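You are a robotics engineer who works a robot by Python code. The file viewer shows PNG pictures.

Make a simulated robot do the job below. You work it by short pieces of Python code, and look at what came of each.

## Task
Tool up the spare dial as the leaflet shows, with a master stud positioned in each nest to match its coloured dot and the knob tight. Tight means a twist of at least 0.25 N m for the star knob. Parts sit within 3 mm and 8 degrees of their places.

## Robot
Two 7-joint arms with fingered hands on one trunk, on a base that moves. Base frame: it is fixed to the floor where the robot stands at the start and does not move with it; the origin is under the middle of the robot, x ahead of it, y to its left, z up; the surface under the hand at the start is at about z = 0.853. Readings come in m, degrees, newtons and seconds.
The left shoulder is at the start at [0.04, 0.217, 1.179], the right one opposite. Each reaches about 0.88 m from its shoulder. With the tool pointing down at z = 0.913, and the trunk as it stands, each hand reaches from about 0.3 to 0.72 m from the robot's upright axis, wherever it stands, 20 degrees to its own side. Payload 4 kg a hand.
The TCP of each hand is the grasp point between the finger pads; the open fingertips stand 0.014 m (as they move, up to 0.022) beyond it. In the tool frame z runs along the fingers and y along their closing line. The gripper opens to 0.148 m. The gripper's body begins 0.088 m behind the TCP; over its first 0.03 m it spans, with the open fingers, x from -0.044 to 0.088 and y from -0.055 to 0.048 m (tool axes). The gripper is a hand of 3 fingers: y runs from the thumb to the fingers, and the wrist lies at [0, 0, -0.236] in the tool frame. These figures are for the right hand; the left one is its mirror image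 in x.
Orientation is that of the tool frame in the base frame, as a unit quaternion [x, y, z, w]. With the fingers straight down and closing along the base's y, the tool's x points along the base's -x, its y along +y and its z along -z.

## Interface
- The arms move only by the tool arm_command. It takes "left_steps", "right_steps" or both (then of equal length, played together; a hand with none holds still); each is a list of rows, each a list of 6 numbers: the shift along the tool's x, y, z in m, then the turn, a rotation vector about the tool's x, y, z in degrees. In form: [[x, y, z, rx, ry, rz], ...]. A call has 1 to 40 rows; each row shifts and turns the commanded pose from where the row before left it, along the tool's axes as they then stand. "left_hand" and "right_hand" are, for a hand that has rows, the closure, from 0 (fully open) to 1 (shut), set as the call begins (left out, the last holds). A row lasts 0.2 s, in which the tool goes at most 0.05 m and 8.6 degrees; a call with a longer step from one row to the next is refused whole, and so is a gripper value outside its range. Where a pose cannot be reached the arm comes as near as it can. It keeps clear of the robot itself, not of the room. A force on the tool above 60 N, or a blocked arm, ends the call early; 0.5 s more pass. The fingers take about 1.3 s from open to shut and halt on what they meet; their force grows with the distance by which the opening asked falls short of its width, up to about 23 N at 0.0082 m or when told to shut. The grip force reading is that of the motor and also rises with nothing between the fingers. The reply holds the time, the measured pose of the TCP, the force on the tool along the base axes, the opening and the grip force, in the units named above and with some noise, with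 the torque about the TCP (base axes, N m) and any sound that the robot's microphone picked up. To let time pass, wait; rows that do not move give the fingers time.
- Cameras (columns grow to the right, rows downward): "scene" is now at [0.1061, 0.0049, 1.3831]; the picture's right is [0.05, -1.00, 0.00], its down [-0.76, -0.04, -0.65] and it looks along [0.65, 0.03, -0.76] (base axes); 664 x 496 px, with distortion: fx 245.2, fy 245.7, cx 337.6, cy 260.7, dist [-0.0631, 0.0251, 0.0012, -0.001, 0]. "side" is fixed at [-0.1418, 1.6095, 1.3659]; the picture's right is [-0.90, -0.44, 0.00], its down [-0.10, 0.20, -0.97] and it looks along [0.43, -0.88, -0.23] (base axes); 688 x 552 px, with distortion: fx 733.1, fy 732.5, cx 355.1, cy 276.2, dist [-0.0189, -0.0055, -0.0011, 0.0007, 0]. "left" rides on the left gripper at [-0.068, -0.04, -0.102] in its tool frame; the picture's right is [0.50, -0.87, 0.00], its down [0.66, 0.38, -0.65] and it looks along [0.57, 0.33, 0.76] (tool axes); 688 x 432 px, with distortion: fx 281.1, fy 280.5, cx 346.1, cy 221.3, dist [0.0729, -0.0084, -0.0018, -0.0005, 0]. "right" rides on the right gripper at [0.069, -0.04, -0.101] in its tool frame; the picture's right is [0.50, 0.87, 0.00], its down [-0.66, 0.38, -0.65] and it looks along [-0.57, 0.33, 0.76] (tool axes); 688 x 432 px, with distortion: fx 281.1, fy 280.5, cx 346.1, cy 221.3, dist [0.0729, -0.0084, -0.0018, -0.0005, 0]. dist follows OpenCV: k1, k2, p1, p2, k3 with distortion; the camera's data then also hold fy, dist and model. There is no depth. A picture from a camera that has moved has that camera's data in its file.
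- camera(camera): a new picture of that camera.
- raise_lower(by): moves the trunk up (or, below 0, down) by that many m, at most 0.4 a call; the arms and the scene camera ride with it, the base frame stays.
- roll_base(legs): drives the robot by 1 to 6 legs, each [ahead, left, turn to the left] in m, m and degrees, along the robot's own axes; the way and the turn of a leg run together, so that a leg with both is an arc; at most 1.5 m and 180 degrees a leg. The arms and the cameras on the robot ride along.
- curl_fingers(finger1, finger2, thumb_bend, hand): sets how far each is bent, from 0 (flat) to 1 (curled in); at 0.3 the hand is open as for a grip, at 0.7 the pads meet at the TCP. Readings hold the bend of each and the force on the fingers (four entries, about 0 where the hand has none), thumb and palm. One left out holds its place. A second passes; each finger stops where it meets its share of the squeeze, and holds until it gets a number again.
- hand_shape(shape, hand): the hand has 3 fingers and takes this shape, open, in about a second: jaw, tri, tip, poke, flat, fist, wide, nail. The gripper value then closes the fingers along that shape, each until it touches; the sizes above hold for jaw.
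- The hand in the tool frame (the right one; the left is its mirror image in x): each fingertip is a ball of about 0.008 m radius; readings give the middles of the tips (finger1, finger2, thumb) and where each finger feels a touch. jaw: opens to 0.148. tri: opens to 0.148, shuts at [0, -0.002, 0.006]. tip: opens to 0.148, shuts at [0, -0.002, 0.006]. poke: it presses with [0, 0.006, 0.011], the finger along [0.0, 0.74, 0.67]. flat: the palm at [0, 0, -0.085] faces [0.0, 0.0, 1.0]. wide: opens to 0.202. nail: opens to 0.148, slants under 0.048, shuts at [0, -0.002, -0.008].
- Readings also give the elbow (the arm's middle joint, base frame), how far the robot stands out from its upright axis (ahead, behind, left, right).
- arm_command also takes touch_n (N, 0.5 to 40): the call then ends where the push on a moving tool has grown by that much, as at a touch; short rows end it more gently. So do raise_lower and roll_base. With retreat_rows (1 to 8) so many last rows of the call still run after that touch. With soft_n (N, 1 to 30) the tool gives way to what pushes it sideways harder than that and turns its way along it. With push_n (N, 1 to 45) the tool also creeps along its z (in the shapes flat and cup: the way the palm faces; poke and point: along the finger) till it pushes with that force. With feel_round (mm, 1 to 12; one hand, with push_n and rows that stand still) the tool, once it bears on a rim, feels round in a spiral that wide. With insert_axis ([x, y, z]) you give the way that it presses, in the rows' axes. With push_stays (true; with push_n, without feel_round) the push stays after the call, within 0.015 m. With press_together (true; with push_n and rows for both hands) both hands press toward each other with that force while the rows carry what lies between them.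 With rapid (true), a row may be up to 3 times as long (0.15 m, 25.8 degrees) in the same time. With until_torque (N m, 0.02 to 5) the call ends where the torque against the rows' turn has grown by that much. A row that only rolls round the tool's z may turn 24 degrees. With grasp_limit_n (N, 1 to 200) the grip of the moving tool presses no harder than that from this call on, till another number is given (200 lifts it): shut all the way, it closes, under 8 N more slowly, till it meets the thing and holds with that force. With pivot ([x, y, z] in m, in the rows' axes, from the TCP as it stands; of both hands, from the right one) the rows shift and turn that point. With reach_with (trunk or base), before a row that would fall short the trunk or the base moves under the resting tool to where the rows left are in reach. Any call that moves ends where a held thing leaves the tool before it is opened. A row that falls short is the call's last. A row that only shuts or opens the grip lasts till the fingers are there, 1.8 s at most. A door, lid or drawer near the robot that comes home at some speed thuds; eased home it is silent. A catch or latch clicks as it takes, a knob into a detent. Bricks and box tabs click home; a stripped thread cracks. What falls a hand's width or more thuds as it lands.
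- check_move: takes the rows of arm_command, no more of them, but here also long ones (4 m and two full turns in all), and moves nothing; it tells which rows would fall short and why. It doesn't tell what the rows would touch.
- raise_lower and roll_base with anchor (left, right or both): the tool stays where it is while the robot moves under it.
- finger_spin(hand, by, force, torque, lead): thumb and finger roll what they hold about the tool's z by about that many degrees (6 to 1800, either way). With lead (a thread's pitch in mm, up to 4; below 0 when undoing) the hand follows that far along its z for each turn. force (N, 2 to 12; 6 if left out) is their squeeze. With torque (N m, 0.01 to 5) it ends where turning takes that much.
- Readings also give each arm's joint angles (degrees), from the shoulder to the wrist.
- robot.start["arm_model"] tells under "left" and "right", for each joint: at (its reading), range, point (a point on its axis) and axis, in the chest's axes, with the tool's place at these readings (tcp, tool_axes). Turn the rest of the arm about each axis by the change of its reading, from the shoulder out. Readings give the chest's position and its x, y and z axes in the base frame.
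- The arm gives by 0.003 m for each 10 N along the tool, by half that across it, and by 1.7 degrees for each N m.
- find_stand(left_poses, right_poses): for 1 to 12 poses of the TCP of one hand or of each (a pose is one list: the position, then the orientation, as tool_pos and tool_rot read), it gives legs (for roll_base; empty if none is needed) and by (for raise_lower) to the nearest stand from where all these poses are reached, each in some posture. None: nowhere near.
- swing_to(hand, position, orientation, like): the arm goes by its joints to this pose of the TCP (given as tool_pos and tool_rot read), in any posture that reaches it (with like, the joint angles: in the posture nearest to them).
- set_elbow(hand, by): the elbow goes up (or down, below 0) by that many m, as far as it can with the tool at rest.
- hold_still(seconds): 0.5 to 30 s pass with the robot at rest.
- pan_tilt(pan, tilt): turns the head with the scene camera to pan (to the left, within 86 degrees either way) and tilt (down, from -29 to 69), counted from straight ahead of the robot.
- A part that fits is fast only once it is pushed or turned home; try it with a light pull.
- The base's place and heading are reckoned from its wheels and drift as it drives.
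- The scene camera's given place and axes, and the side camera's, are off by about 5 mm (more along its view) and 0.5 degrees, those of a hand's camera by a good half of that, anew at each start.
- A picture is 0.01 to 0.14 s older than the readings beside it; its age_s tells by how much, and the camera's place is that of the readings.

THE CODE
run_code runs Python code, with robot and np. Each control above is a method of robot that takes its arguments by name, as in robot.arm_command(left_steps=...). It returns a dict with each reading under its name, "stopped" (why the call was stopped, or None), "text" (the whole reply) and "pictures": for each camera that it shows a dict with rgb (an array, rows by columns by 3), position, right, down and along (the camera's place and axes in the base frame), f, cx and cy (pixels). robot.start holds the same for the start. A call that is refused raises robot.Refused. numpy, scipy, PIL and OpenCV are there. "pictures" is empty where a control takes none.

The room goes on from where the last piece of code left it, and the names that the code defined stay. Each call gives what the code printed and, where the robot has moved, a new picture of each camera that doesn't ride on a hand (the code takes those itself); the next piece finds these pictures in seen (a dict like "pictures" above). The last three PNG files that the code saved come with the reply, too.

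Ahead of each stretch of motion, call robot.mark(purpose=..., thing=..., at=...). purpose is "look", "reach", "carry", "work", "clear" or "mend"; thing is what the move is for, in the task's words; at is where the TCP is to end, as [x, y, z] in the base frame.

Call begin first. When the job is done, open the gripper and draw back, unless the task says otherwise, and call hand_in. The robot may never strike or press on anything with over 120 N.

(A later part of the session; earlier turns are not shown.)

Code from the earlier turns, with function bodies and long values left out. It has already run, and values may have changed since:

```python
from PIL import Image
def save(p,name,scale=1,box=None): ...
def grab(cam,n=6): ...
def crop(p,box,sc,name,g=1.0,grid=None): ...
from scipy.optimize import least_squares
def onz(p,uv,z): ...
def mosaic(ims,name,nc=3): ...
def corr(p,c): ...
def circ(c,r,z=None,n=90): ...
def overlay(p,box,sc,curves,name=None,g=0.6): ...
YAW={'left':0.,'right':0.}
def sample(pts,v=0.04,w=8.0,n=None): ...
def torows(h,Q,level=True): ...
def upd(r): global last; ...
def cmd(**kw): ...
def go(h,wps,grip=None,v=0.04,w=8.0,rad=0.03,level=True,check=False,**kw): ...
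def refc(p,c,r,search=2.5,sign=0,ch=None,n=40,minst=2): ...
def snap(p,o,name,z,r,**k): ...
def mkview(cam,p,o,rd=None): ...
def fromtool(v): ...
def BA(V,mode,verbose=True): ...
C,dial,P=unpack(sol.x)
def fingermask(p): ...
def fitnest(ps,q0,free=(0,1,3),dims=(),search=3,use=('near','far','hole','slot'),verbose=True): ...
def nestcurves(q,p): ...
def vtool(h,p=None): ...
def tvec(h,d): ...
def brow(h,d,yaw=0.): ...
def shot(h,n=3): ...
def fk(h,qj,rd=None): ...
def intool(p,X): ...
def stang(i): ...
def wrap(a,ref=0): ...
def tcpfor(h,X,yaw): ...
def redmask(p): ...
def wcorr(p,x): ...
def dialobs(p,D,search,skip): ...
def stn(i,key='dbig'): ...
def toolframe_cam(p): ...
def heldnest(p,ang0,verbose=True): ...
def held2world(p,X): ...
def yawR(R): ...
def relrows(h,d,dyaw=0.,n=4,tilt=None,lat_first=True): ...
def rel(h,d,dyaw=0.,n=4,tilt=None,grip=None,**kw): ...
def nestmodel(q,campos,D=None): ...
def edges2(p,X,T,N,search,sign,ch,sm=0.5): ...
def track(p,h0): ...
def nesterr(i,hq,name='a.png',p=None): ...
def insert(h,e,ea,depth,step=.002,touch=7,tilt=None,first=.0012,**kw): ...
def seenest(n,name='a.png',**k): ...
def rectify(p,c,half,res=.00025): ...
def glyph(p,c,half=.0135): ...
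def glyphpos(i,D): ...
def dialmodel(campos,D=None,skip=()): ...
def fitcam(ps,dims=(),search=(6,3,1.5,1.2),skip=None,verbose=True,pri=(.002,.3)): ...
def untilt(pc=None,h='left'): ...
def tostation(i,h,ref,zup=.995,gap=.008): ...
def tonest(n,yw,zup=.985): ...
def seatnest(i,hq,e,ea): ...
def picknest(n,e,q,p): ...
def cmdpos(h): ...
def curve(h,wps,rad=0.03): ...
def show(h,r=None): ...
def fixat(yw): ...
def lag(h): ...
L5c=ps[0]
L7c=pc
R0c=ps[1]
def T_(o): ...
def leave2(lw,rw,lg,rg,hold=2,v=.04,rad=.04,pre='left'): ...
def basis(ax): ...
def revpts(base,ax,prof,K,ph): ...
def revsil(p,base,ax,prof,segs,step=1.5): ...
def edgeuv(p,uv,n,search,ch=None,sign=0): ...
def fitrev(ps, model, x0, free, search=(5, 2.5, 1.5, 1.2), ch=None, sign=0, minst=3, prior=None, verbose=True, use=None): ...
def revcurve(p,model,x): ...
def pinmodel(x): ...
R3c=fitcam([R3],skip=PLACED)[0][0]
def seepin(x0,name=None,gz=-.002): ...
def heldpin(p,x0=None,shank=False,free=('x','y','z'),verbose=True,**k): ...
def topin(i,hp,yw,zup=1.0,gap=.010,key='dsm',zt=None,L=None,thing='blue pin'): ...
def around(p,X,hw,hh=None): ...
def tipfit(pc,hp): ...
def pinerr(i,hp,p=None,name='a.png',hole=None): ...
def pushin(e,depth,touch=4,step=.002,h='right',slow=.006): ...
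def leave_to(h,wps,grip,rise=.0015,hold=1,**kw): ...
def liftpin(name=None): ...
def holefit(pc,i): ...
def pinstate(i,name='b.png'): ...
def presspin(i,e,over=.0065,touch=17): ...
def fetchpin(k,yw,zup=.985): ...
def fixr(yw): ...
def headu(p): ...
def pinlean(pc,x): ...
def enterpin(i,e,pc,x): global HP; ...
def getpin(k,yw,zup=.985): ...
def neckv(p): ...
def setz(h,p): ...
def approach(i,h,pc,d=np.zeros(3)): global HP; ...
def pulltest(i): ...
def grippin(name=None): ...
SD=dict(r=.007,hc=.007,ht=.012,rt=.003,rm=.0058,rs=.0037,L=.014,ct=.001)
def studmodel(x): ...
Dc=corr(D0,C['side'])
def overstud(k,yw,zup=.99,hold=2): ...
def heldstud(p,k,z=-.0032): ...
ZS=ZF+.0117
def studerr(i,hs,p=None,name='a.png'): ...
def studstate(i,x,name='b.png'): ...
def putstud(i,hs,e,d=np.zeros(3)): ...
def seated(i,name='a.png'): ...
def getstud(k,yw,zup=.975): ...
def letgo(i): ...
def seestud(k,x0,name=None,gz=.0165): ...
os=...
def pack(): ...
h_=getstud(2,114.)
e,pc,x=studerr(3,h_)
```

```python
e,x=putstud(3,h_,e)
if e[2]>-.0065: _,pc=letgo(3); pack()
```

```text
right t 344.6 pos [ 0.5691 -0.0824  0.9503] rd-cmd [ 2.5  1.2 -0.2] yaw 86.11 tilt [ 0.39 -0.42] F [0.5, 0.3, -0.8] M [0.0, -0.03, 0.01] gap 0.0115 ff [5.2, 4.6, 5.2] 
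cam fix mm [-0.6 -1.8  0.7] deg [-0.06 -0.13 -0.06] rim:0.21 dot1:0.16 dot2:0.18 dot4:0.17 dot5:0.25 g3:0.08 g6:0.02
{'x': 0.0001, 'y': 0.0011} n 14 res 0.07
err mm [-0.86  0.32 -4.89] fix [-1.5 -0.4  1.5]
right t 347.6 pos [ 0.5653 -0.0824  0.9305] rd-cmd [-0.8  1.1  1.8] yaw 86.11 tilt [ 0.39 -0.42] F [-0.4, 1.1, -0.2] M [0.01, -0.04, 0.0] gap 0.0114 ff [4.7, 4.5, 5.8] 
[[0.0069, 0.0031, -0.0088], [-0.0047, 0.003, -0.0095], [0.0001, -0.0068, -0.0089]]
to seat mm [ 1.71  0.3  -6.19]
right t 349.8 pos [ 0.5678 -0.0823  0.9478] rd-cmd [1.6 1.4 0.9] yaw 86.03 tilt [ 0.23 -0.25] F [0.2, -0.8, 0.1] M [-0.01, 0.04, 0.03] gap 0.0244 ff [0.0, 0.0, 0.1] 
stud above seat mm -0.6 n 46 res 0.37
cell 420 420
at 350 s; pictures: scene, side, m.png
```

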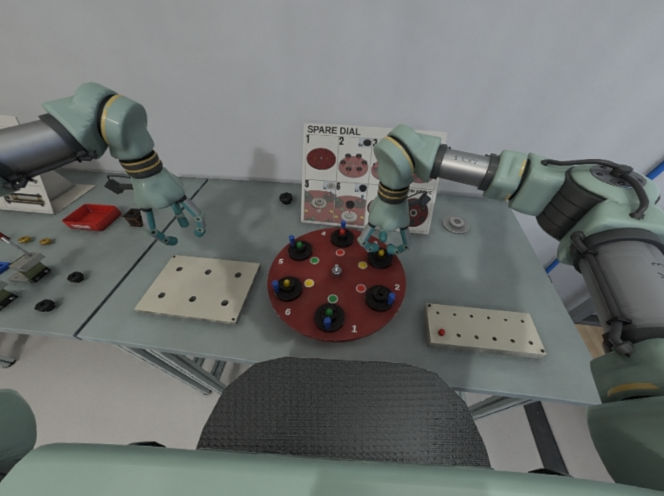

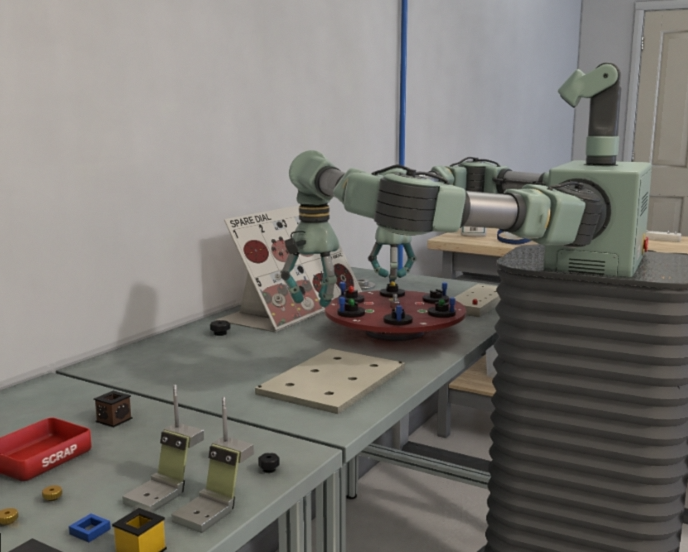

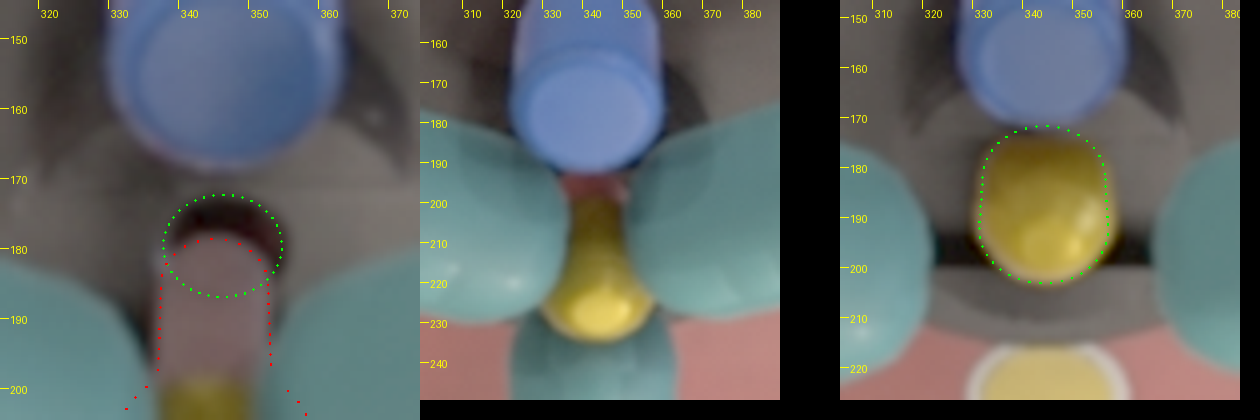

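```python
h_=getstud(1,50.,zup=.98)
topin(2,h_,26.,zup=.992,gap=.016,key='dbig',zt=ZS,L=SD['L'],thing='red master stud')
e,pc,x=studerr(2,h_); crop(pc,(300,135,390,245),4,'b.png',.6,10); pack()
```

```text
right t 353.1 pos [ 0.3838 -0.2136  0.8977] rd-cmd [-0.6  1.8  0.7] yaw 50.16 tilt [ 0.1  -0.21] F [-0.3, 0.2, -0.7] M [-0.01, -0.02, 0.0] gap 0.0244 ff [0.1, 0.1, 0.1] 
{'x': 0.3856, 'y': -0.2134, 'r': 0.0068} n 50 res 0.19
err mm [  0.13  -0.48 -25.46] vt-rd [ 1.7  1.  -0.4]
right t 354.2 pos [ 0.3843 -0.2142  0.8679] rd-cmd [ 0.2  0.6 -1.6] yaw 50.16 tilt [-0.06 -0.15] F [0.0, -0.5, -0.9] M [0.01, 0.02, 0.01] gap 0.0244 ff [0.0, 0.0, 0.0] 
{'x': 0.3852, 'y': -0.2139, 'r': 0.0066} n 51 res 0.19
err mm [-0.12 -0.25  1.92] vt-rd [1.1 0.9 2. ]
right t 355.7 pos [ 0.3863 -0.2137  0.8654] rd-cmd [1.7 0.4 1.4] yaw 50.16 tilt [ 0.05 -0.1 ] F [-0.8, -1.1, 2.7] M [0.0, 0.05, -0.02] gap 0.0249 ff [2.2, 1.0, 0.1] 
[[0.0149, 0.0086, -0.0012], [-0.0155, 0.0098, -0.0012], None]
right t 356.9 pos [ 0.3866 -0.2138  0.8651] rd-cmd [ 2.3 -0.1  0.6] yaw 50.16 tilt [-0.06 -0.15] F [-0.9, -0.3, 0.9] M [-0.02, -0.01, 0.0] gap 0.0111 ff [5.7, 4.3, 4.6] 
[[0.0084, 0.0035, -0.007], [-0.0048, 0.0027, -0.0077], [0.0, -0.0082, -0.0078]]
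right t 358.5 pos [ 0.3841 -0.2146  0.8995] rd-cmd [-0.2 -0.9 -0. ] yaw 50.16 tilt [ 0.2  -0.16] F [-0.7, 0.2, 0.1] M [-0.02, -0.02, 0.01] gap 0.0111 ff [5.3, 4.5, 4.9] 
8 every row is in reach 26.0
right t 360.6 pos [ 0.4471 -0.0745  0.9603] rd-cmd [ 1.1  1.1 -1.2] yaw 26.13 tilt [-0.33 -0.08] F [1.0, 0.3, -1.0] M [-0.04, -0.03, -0.01] gap 0.0113 ff [5.4, 4.1, 5.3] 
cam fix mm [ 0.9 -1.2  1.1] deg [ 0.04  0.16 -0.08] rim:0.16 dot1:0.09 dot3:0.19 dot4:0.29 dot6:0.17 g1:1.02 g2:0.21 g4:0.16 g5:0.14
{'x': 0.0001, 'y': 0.0005} n 16 res 0.07
err mm [ -1.98  -0.01 -16.36] fix [-0.6 -0.4  3. ]
cell 420 440
at 361 s; pictures: scene, side, m.png
```

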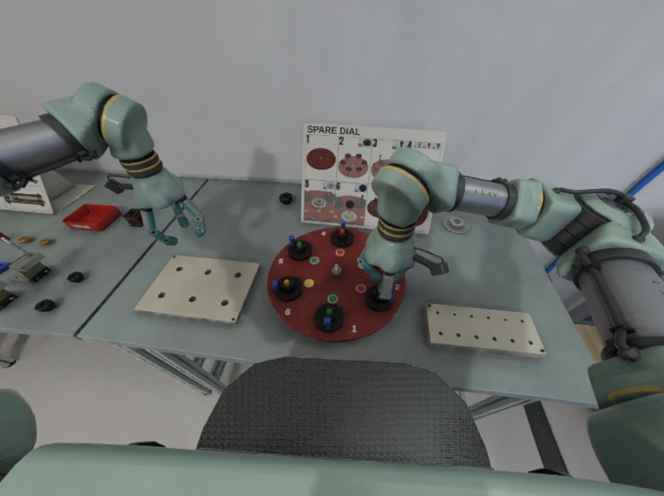

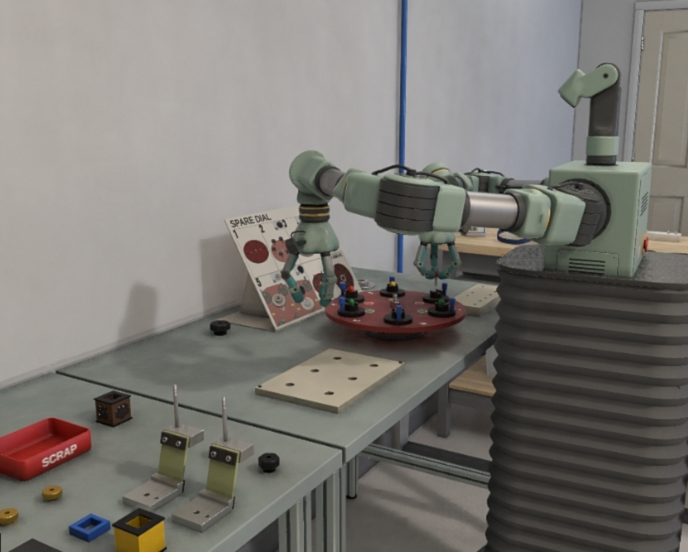

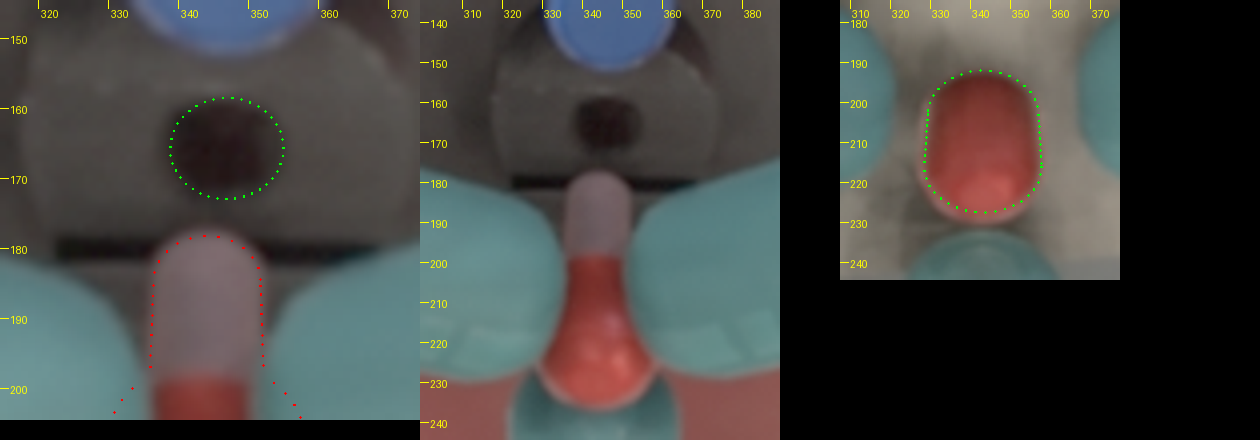

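```python
e,x=putstud(2,h_,e,d=-.0003*np.r_[pc['right'][:2],0])
if e[2]>-.0068: _,pc=letgo(2); pack()
```

```text
right t 362.2 pos [ 0.4454 -0.0756  0.9489] rd-cmd [ 0.4 -0.8  0.2] yaw 26.13 tilt [-0.25  0.06] F [0.3, -0.3, 0.9] M [-0.03, -0.01, -0.02] gap 0.0113 ff [5.5, 4.1, 5.4] 
cam fix mm [-0.9 -1.9  0.4] deg [-0.02  0.04  0.02] rim:0.19 dot1:0.16 dot3:0.19 dot4:0.30 dot6:0.18 g2:0.25 g5:0.15
{'x': 0.0002, 'y': 0.0005} n 16 res 0.06
err mm [ 0.69  1.42 -3.76] fix [-1.6 -0.7  1.8]
right t 365.2 pos [ 0.4447 -0.0733  0.9287] rd-cmd [-0.9  0.4  0. ] yaw 26.24 tilt [-0.25  0.06] F [-0.1, 0.2, 0.3] M [0.02, -0.01, 0.03] gap 0.0109 ff [5.2, 4.5, 5.8] 
[[0.0068, 0.0029, -0.0088], [-0.0047, 0.0025, -0.0089], [-0.0001, -0.008, -0.0087]]
to seat mm [-0.72  0.06 -3.9 ]
right t 367.4 pos [ 0.446  -0.0747  0.9471] rd-cmd [ 0.1 -0.8  0.2] yaw 26.24 tilt [-0.25  0.06] F [0.2, 0.0, -0.8] M [0.02, -0.02, 0.02] gap 0.0233 ff [0.0, 0.0, 0.1] 
stud above seat mm 1.8 n 40 res 0.39
cell 420 420
at 367 s; pictures: scene, side, m.png
```

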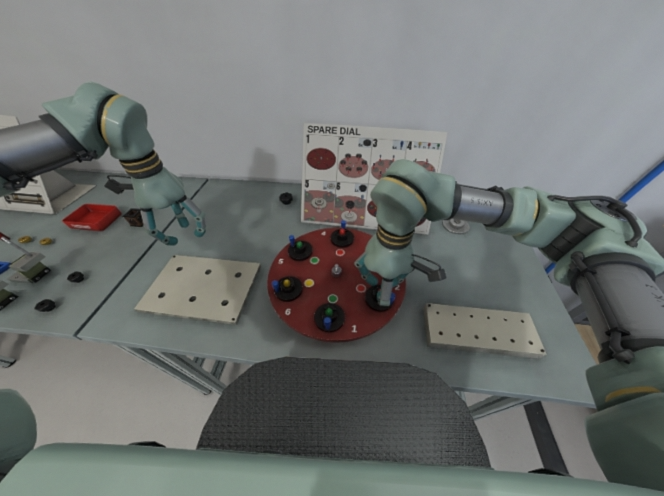

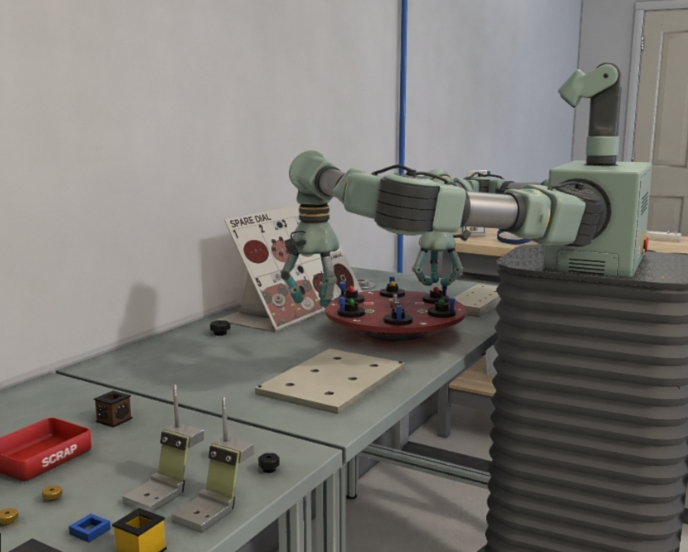

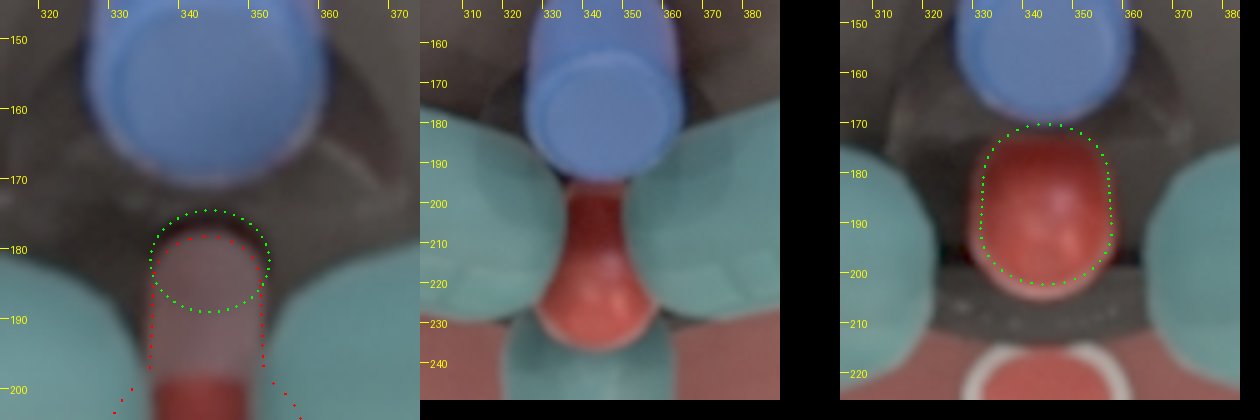

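```python
SP=dict(x=dial[0],y=dial[1],z=dial[2],rh=.012,hh=.013,rt=.004,ht=.033)
def spmodel(x):
    pr=np.array([[0,x['rh']],[x['hh'],x['rh']],[x['hh'],x['rt']],[x['ht']-.001,x['rt']],[x['ht'],x['rt']-.001]]); return np.array([x['x'],x['y'],x['z']]),[0,0,1],pr,[[0,1],[2,3,4]]
Lr=fitcam([shot('left',8)],verbose=False)[0][0]; Sr=fitcam([corr(grab('scene',10),C['scene'])],pri=(.005,.5),verbose=False)[0][0]; Dr=corr(grab('side',12),C['side'])
SP=fitrev([L5c,R3c,R0c],spmodel,SP,['rh','hh','rt','ht'],search=(4,2.5,1.5,1.2),ch=[1,-1,0],sign=1)
ims=[overlay(q,around(q,dial[:3]+[0,0,.017],w),int(420/2/w),[revcurve(q,spmodel,SP)],None,.7) for q,w in ((L5c,30),(R3c,30),(Dc,14))]
CP=dict(x=.7905,y=-.358,z=.842,rf=.037,tf=.004,rb=.021,hb=.016,ri=.0125)
def capmodel(x):
    pr=np.array([[0,x['rf']],[x['tf'],x['rf']],[x['tf'],x['rb']],[x['hb'],x['rb']]]); return np.array([x['x'],x['y'],x['z']]),[x.get('tx',0),x.get('ty',0),1],pr,[[0,1],[2,3]]
def capcurves(x): c=[x['x'],x['y'],x['z']]; return [circ(c,x['rf'],x['z'],60),circ(c,x['rf'],x['z']+x['tf'],60),circ(c,x['rb'],x['z']+x['hb'],40),circ(c,x['ri'],x['z']+x['hb'],30)]
ims+=[overlay(q,around(q,[CP['x'],CP['y'],.85],w),int(420/2/w),capcurves(CP),None,.8) for q,w in ((Sr,21),(L7c,26),(Dr,17))]
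mosaic(ims,'a.png')
```

```text
{'rh': 0.0122, 'hh': 0.0135, 'rt': 0.004, 'ht': 0.0323} n 131 res 0.21
cell 420 420
at 367 s; pictures: a.png
```

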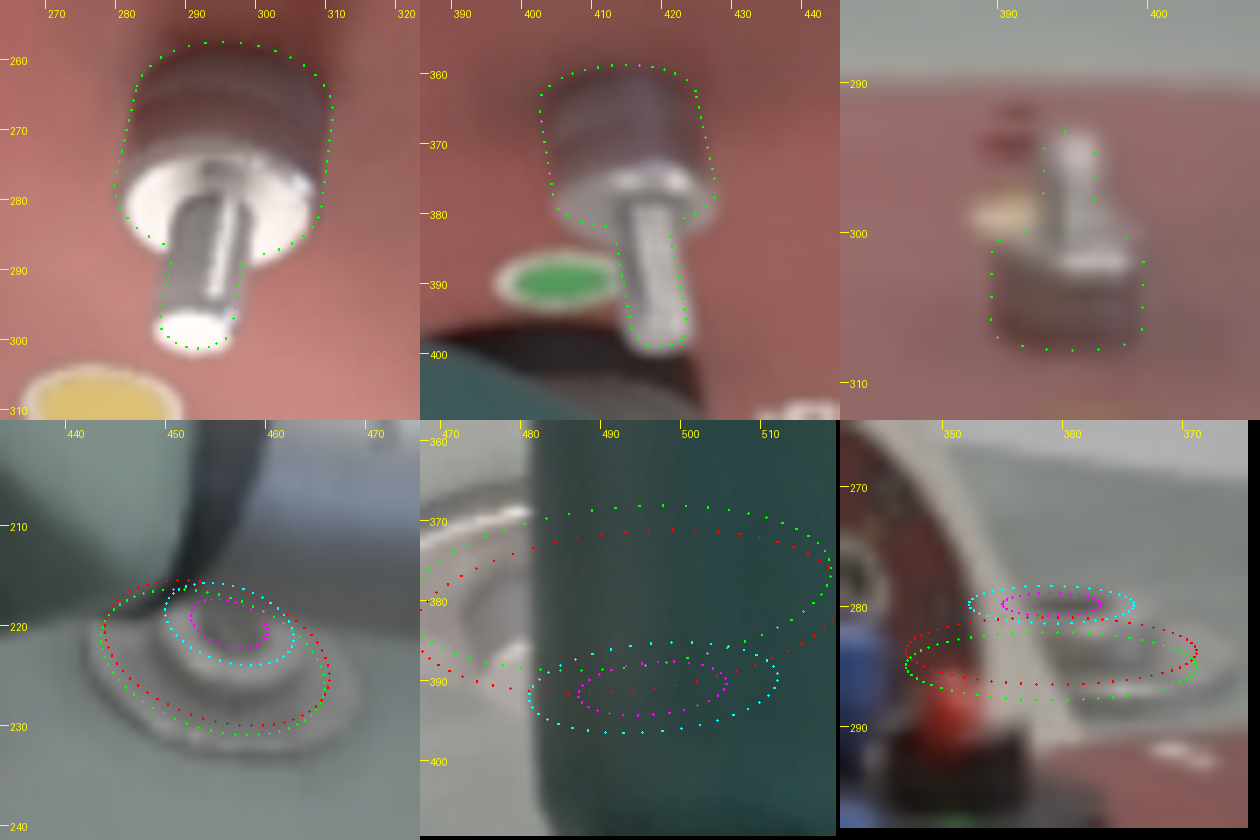

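```python
robot.mark(purpose='reach',thing='clamp cap',at=[.787,-.359,.862])
p=cmdpos('right'); wps=[[p[0],p[1],.99,26],[.66,-.35,.985,26]]
print(robot.check_move(right_steps=torows('right',sample(curve('right',wps,.03))))['text'].split('\n')[0])
go('right',wps,rad=.03,grip=.3)
r=upd(robot.hand_shape(shape='jaw',hand='right')); show('right')
Rc=shot('right'); save(Rc,'a.png',1)
```

```text
every row is in reach
right t 371.0 pos [ 0.6583 -0.3518  0.9848] rd-cmd [ 0.1 -0.6  1. ] yaw 25.65 tilt [-0.16  0.2 ] F [0.4, -0.2, 0.5] M [0.0, -0.01, 0.0] gap 0.1023 ff [0.0, 0.0, 0.1] 
right t 371.9 pos [ 0.6583 -0.3517  0.9846] rd-cmd [ 0.2 -0.6  0.8] yaw 25.65 tilt [-0.16  0.2 ] F [-0.2, -0.1, -0.6] M [-0.01, -0.01, -0.02] gap 0.1474 ff [0.0, 0.0, 0.0]
at 372 s; pictures: scene, side, a.png
```

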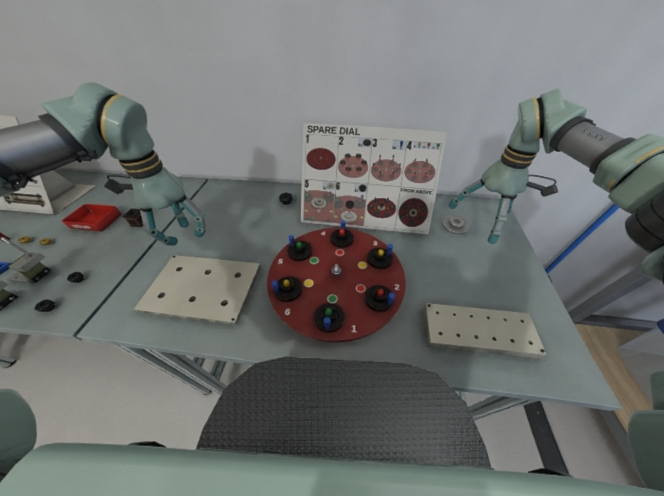

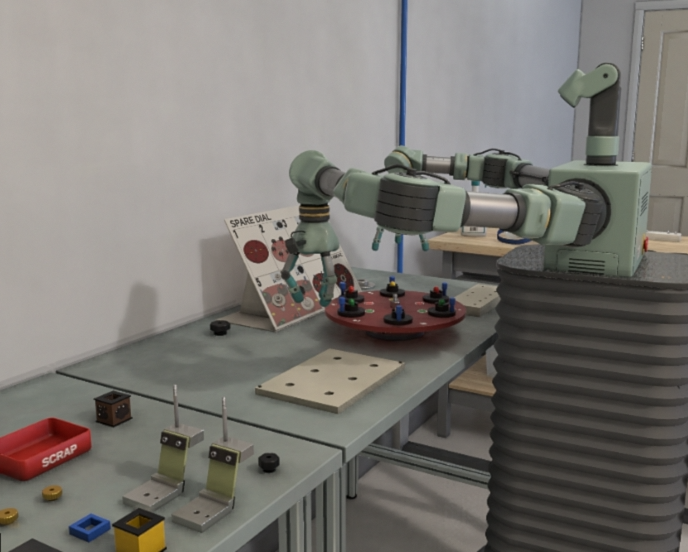

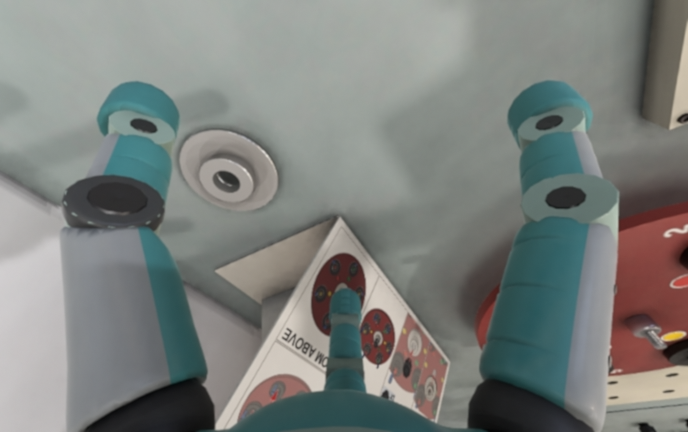

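```python
import inspect
S6=corr(grab('scene',6),C['scene']); D6=corr(grab('side',6),C['side']); R8=shot('right',6)
crop(S6,(0,0,664,496),2,'s6.png',g=0.7)
crop(D6,(0,0,688,552),2,'d6.png',g=0.8)
crop(R8,(0,0,688,432),2,'r8.png',g=0.7)
print(R8['rd']['text'] if isinstance(R8['rd'],dict) and 'text' in R8['rd'] else R8['rd'])
```

```text
(array([ 0.6583, -0.3517,  0.9846]), array([[-0.9014, -0.4329, -0.0028],
       [-0.4329,  0.9014,  0.0035],
       [ 0.0011,  0.0043, -1.    ]]))
at 372 s; pictures: s6.png, d6.png, r8.png
```

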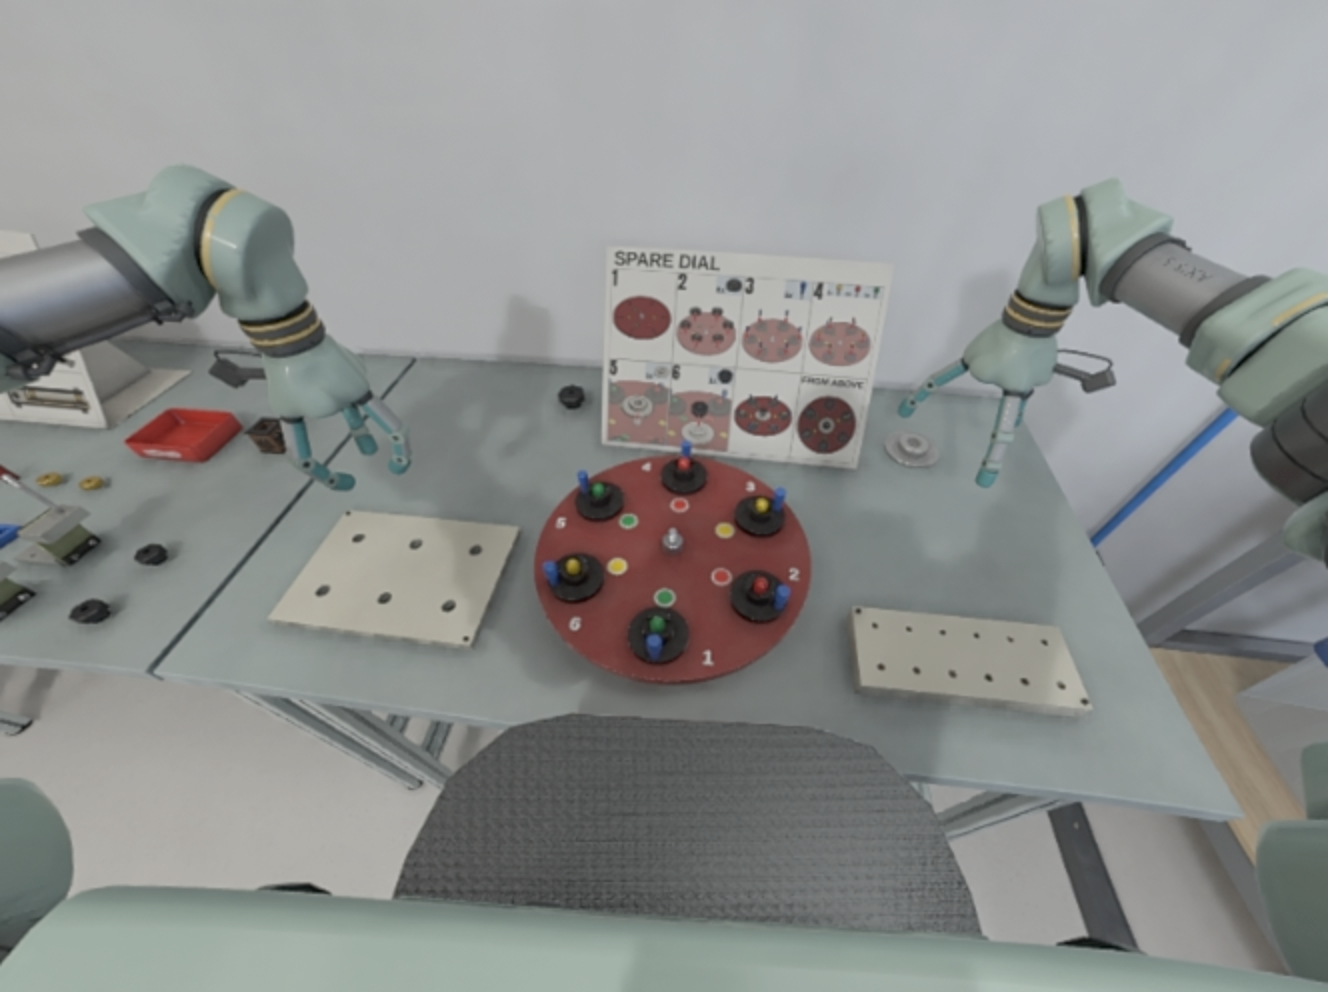

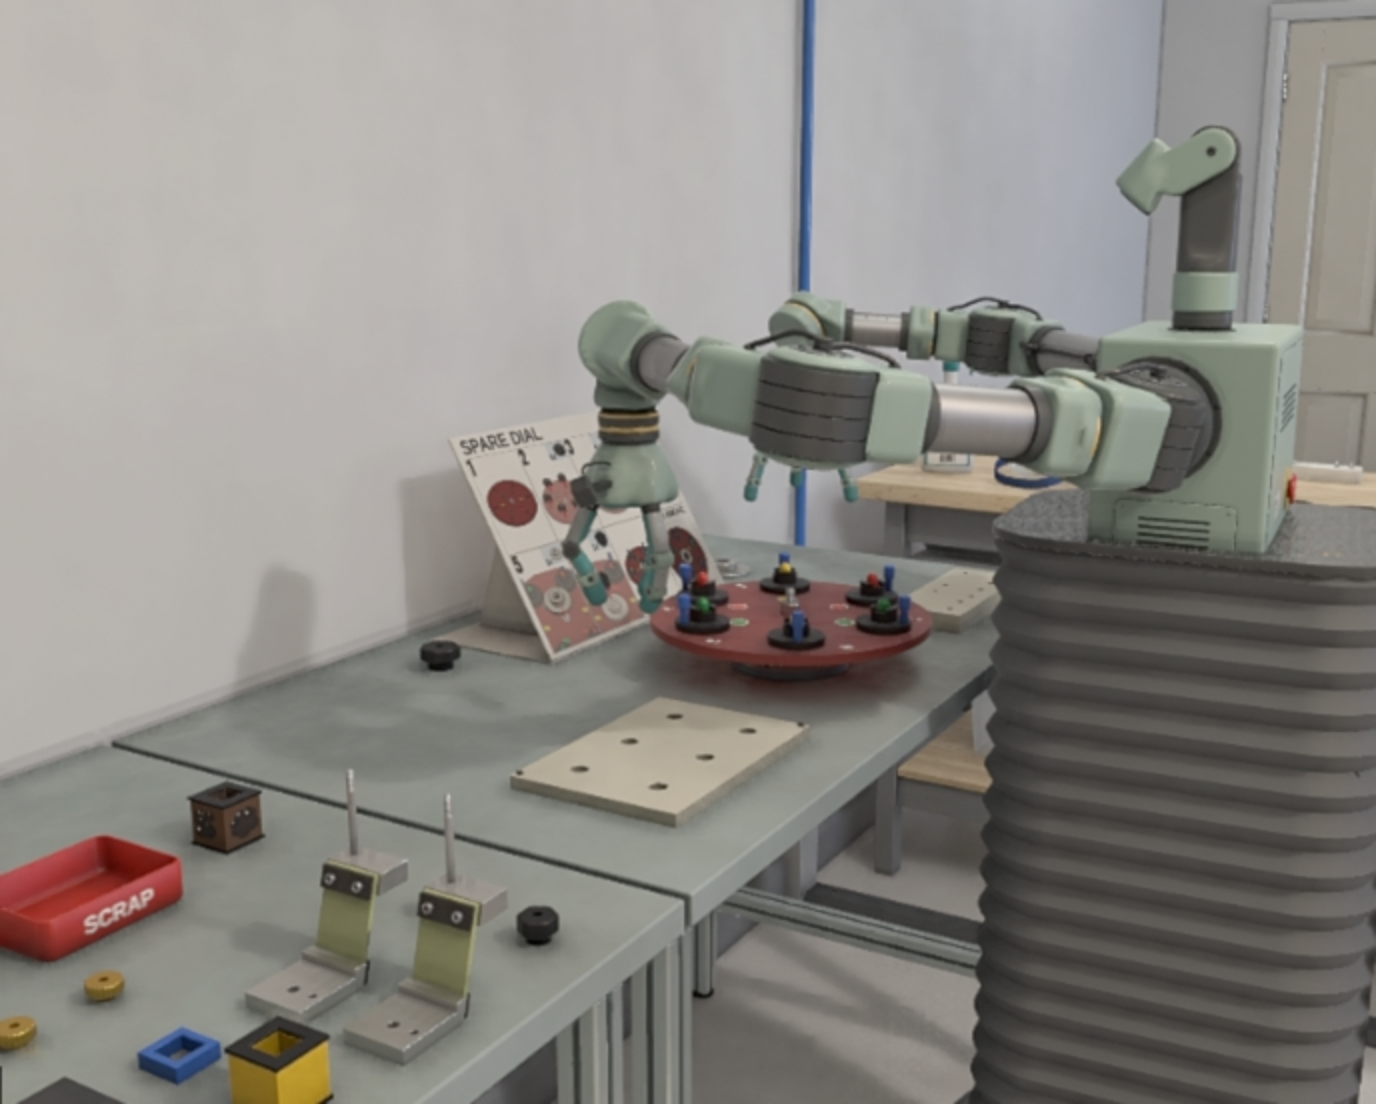

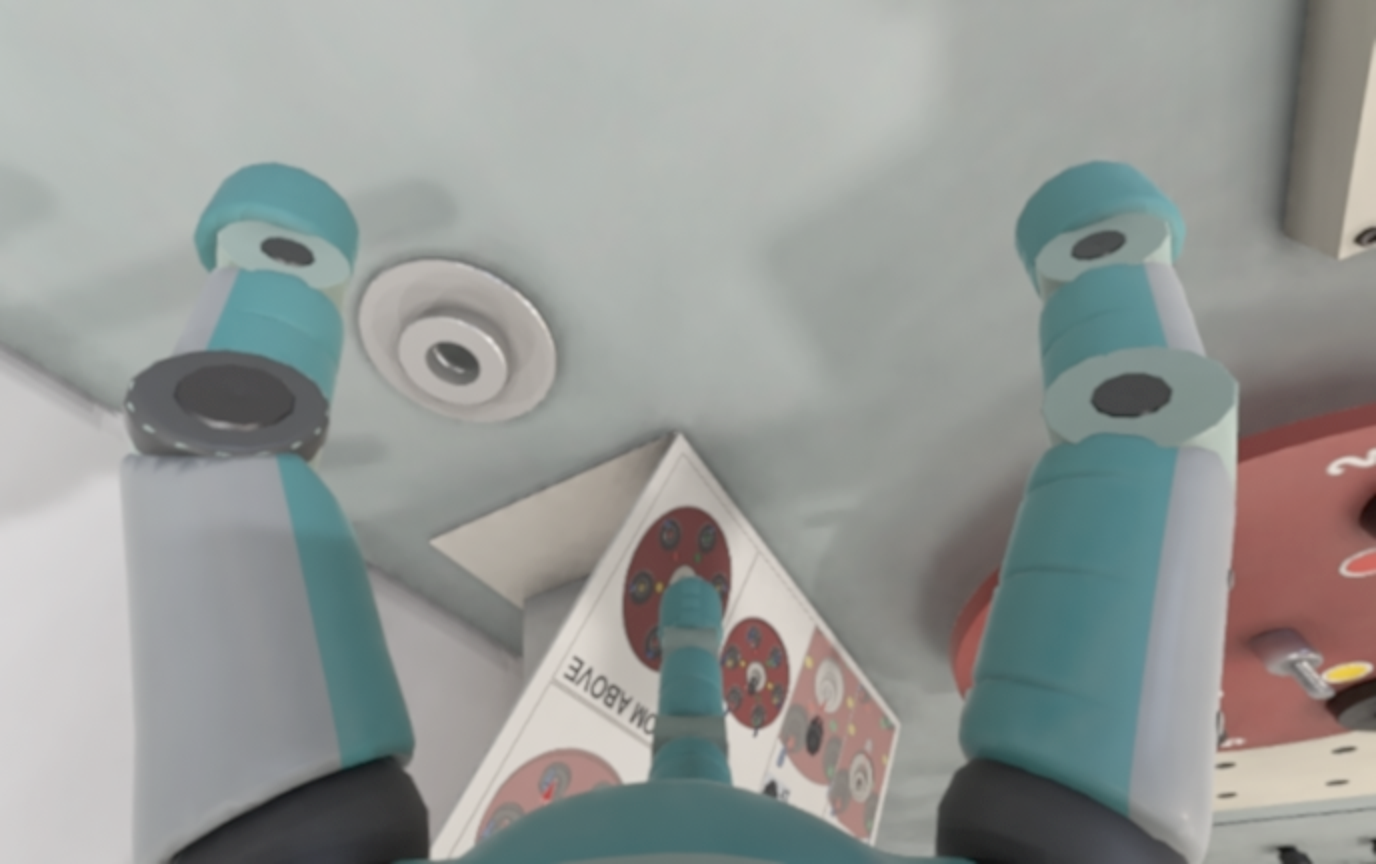

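```python
R8=shot('right',12)
crop(R8,(170,120,290,220),9,'a.png',g=1.3)
crop(D6,(260,265,330,335),14,'b.png',g=1.0)
crop(S6,(298,175,440,238),9,'c.png',g=1.0)
```

```text
at 372 s; pictures: a.png, b.png, c.png
```

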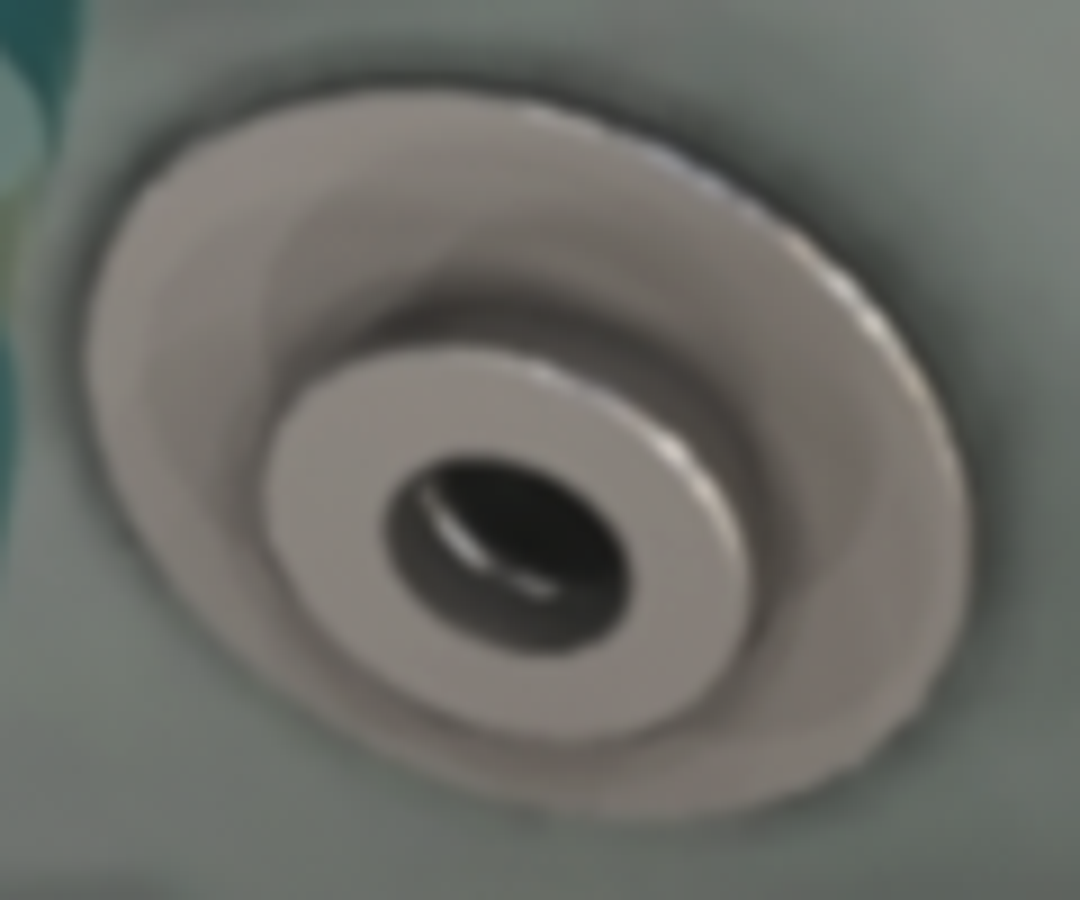

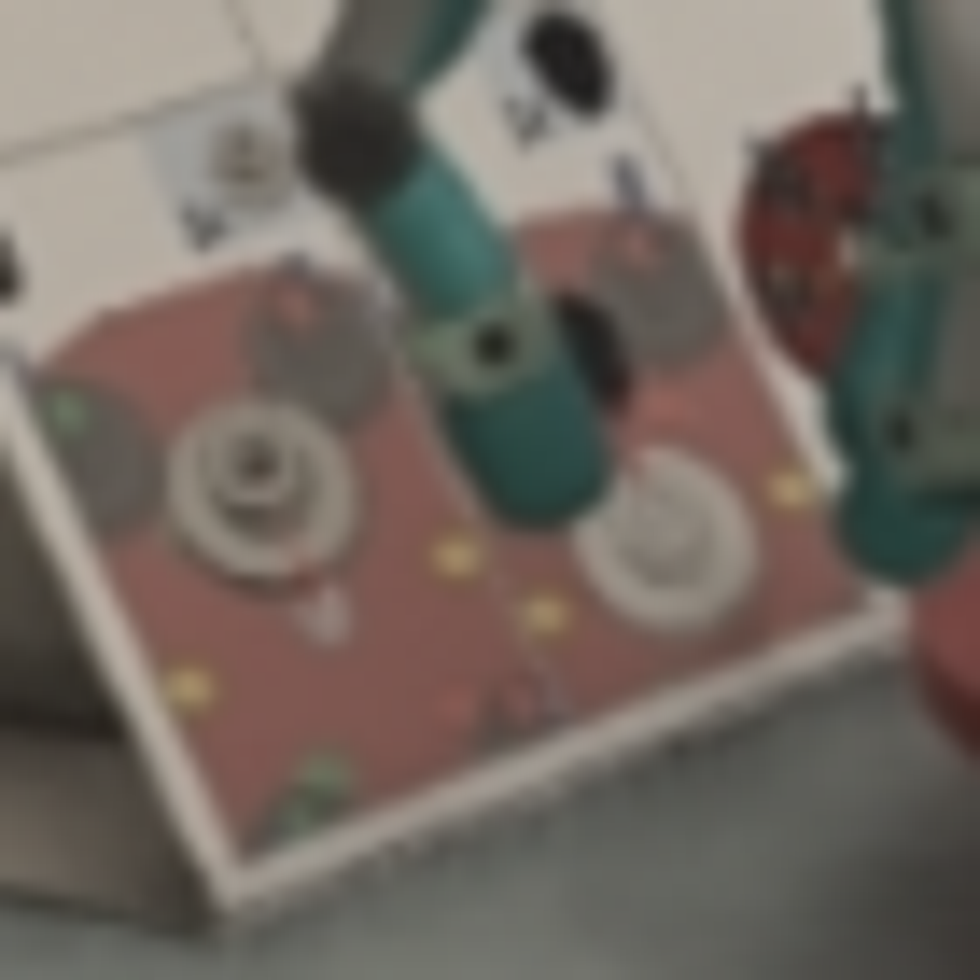

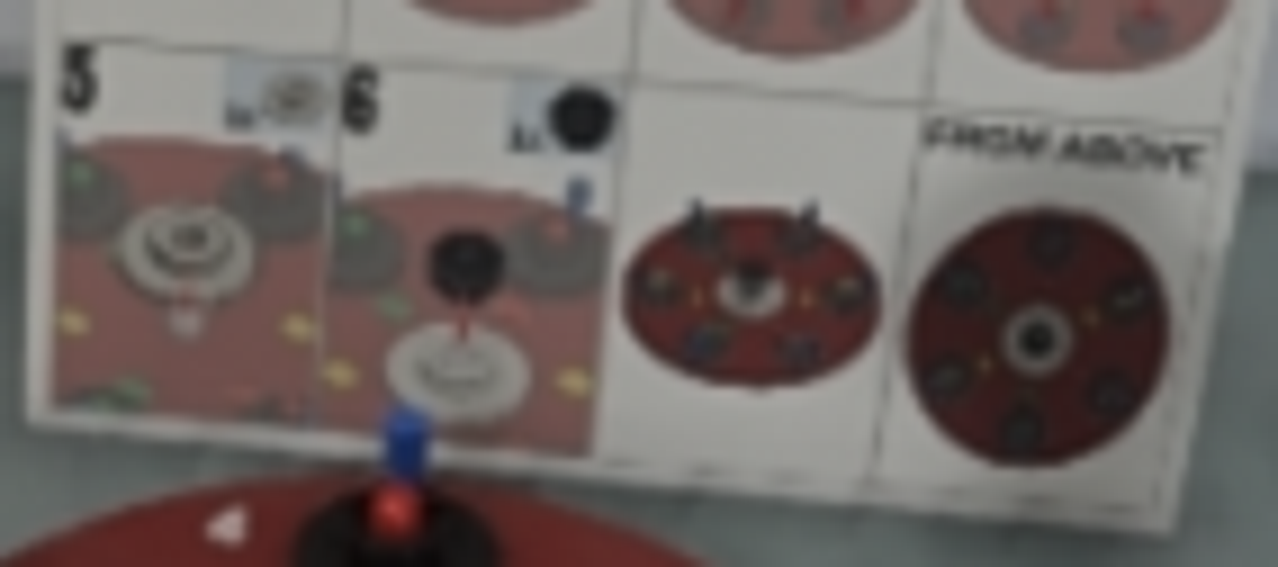

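```python
def fitcirc_px(p,pts,z):
    P=np.array([onz(p,u,z) for u in pts])[:,:2]
    s=least_squares(lambda v:np.linalg.norm(P-v[:2],axis=1)-v[2],np.r_[P.mean(0),.02]); return s.x,np.abs(s.fun).max()
k=lambda L:np.array(L)/9+[170,120]-0.5+0.5/9
fl=k([(88,350),(130,215),(250,125),(420,90),(600,130),(780,235),(920,400),(970,540),(930,700),(800,790),(650,820),(450,785),(250,675),(130,520)])
bs=k([(265,490),(300,395),(440,345),(580,380),(700,480),(750,590),(690,705),(560,738),(400,690),(295,590)])
bo=k([(385,525),(415,475),(480,455),(570,485),(630,570),(600,635),(540,655),(440,620)])
for z in (.842,.847): print('flange',z,fitcirc_px(R8,fl,z))
for z in (.854,.858,.862): print('boss',z,fitcirc_px(R8,bs,z),'bore',fitcirc_px(R8,bo,z))
print(R8['position'])
print(robot.find_stand(right_poses=[[.787,-.359,.865,-0.222,0.975,0,0],[.787,-.359,.98,-0.222,0.975,0,0],[.512,.027,.92,-0.222,0.975,0,0]]))
```

```text
Traceback (most recent call last):
  File "code117", line 8, in <module>
    for z in (.842,.847): print('flange',z,fitcirc_px(R8,fl,z))
                                           ~~~~~~~~~~^^^^^^^^^
  File "code117", line 3, in fitcirc_px
    s=least_squares(lambda v:np.linalg.norm(P-v[:2],axis=1)-v[2],np.r_[P.mean(0),.02]); return s.x,np.abs(s.fun).max()
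                                                                 ~~~~~^^^^^^^^^^^^^^^
ValueError: all the input arrays must have same number of dimensions, but the array at index 0 has 2 dimension(s) and the array at index 1 has 1 dimension(s)
at 372 s; pictures: none, as the robot has not moved
```

```python
def fitcirc_px(p,pts,z):
    P=np.array([np.ravel(onz(p,u,z)) for u in pts])[:,:2]
    s=least_squares(lambda v:np.linalg.norm(P-v[:2],axis=1)-v[2],np.r_[P.mean(0),.02]); return s.x.round(4),np.abs(s.fun).max().round(4)
for z in (.842,.847): print('flange',z,fitcirc_px(R8,fl,z))
for z in (.854,.858,.862): print('boss',z,fitcirc_px(R8,bs,z),'bore',fitcirc_px(R8,bo,z))
print(R8['position'])
print(robot.find_stand(right_poses=[[.787,-.359,.865,-0.222,0.975,0,0],[.787,-.359,.98,-0.222,0.975,0,0],[.512,.027,.92,-0.222,0.975,0,0]])['text'])
```

```text
flange 0.842 (array([ 0.7922, -0.3592,  0.0455]), np.float64(0.0007))
flange 0.847 (array([ 0.7885, -0.3604,  0.0445]), np.float64(0.0007))
boss 0.854 (array([ 0.7917, -0.3595,  0.0243]), np.float64(0.0004)) bore (array([ 0.7921, -0.3593,  0.0123]), np.float64(0.0003))
boss 0.858 (array([ 0.7887, -0.3605,  0.0239]), np.float64(0.0004)) bore (array([ 0.7891, -0.3603,  0.0121]), np.float64(0.0003))
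boss 0.862 (array([ 0.7856, -0.3615,  0.0235]), np.float64(0.0004)) bore (array([ 0.786 , -0.3613,  0.0119]), np.float64(0.0003))
[ 0.6134 -0.4183  1.0875]
legs: [[0.075, -0.225, 0.0], [0.0, 0.0, 90.0]]
by: -0.1
at 372 s; pictures: scene, side
```

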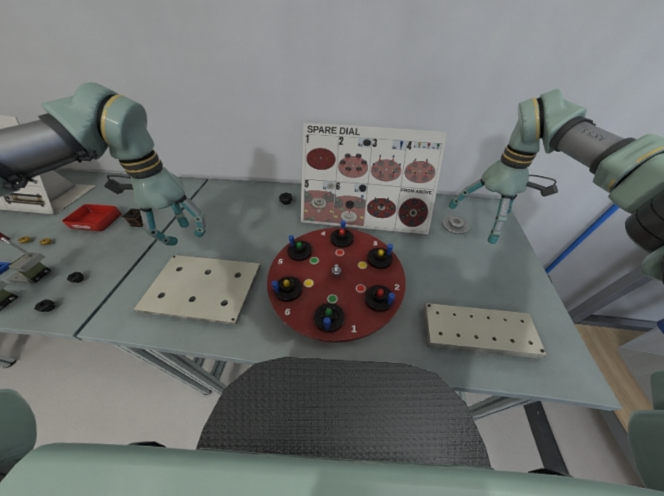

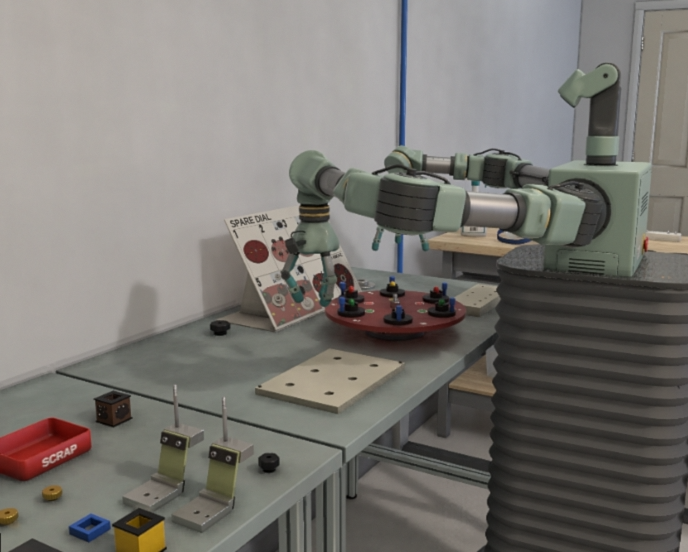

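```python
robot.mark(purpose='reach',thing='clamp cap',at=[.789,-.360,.865])
r=upd(robot.roll_base(legs=[[-0.0347,-0.0417,40]],anchor='right'))
print(r['stopped'],r['robot x, y, heading'],r['right_joint angles'],r['stands out']); YAW['left']+=40
show('right'); show('left')
R9=shot('right',8); S7=corr(grab('scene',4),np.zeros(6))
crop(R9,(0,0,688,432),2,'a.png',g=0.8)
```

```text
None [0.0228, -0.0483, 40.5] [97.2, 97.7, -87.7, 91.6, -133.2, 123.3, 55.2] [0.564, 0.276, 0.582, 0.731]
right t 378.2 pos [ 0.6616 -0.3474  0.9829] rd-cmd [ 0.1 -0.1 -1.2] yaw 26.02 tilt [-0.3   0.28] F [-0.9, 0.7, 0.2] M [0.02, 0.0, 0.01] gap 0.1474 ff [0.1, 0.1, 0.0] 
left t 378.2 pos [0.1578 0.5605 1.0101] rd-cmd [ 0.8 -1.4  0.8] yaw 160.55 tilt [-0.06 -0.34] F [-0.9, -0.1, -0.2] M [0.01, -0.01, 0.0] gap 0.0447 ff [0.0, 0.0, 0.0]
at 378 s; pictures: scene, side, a.png
```

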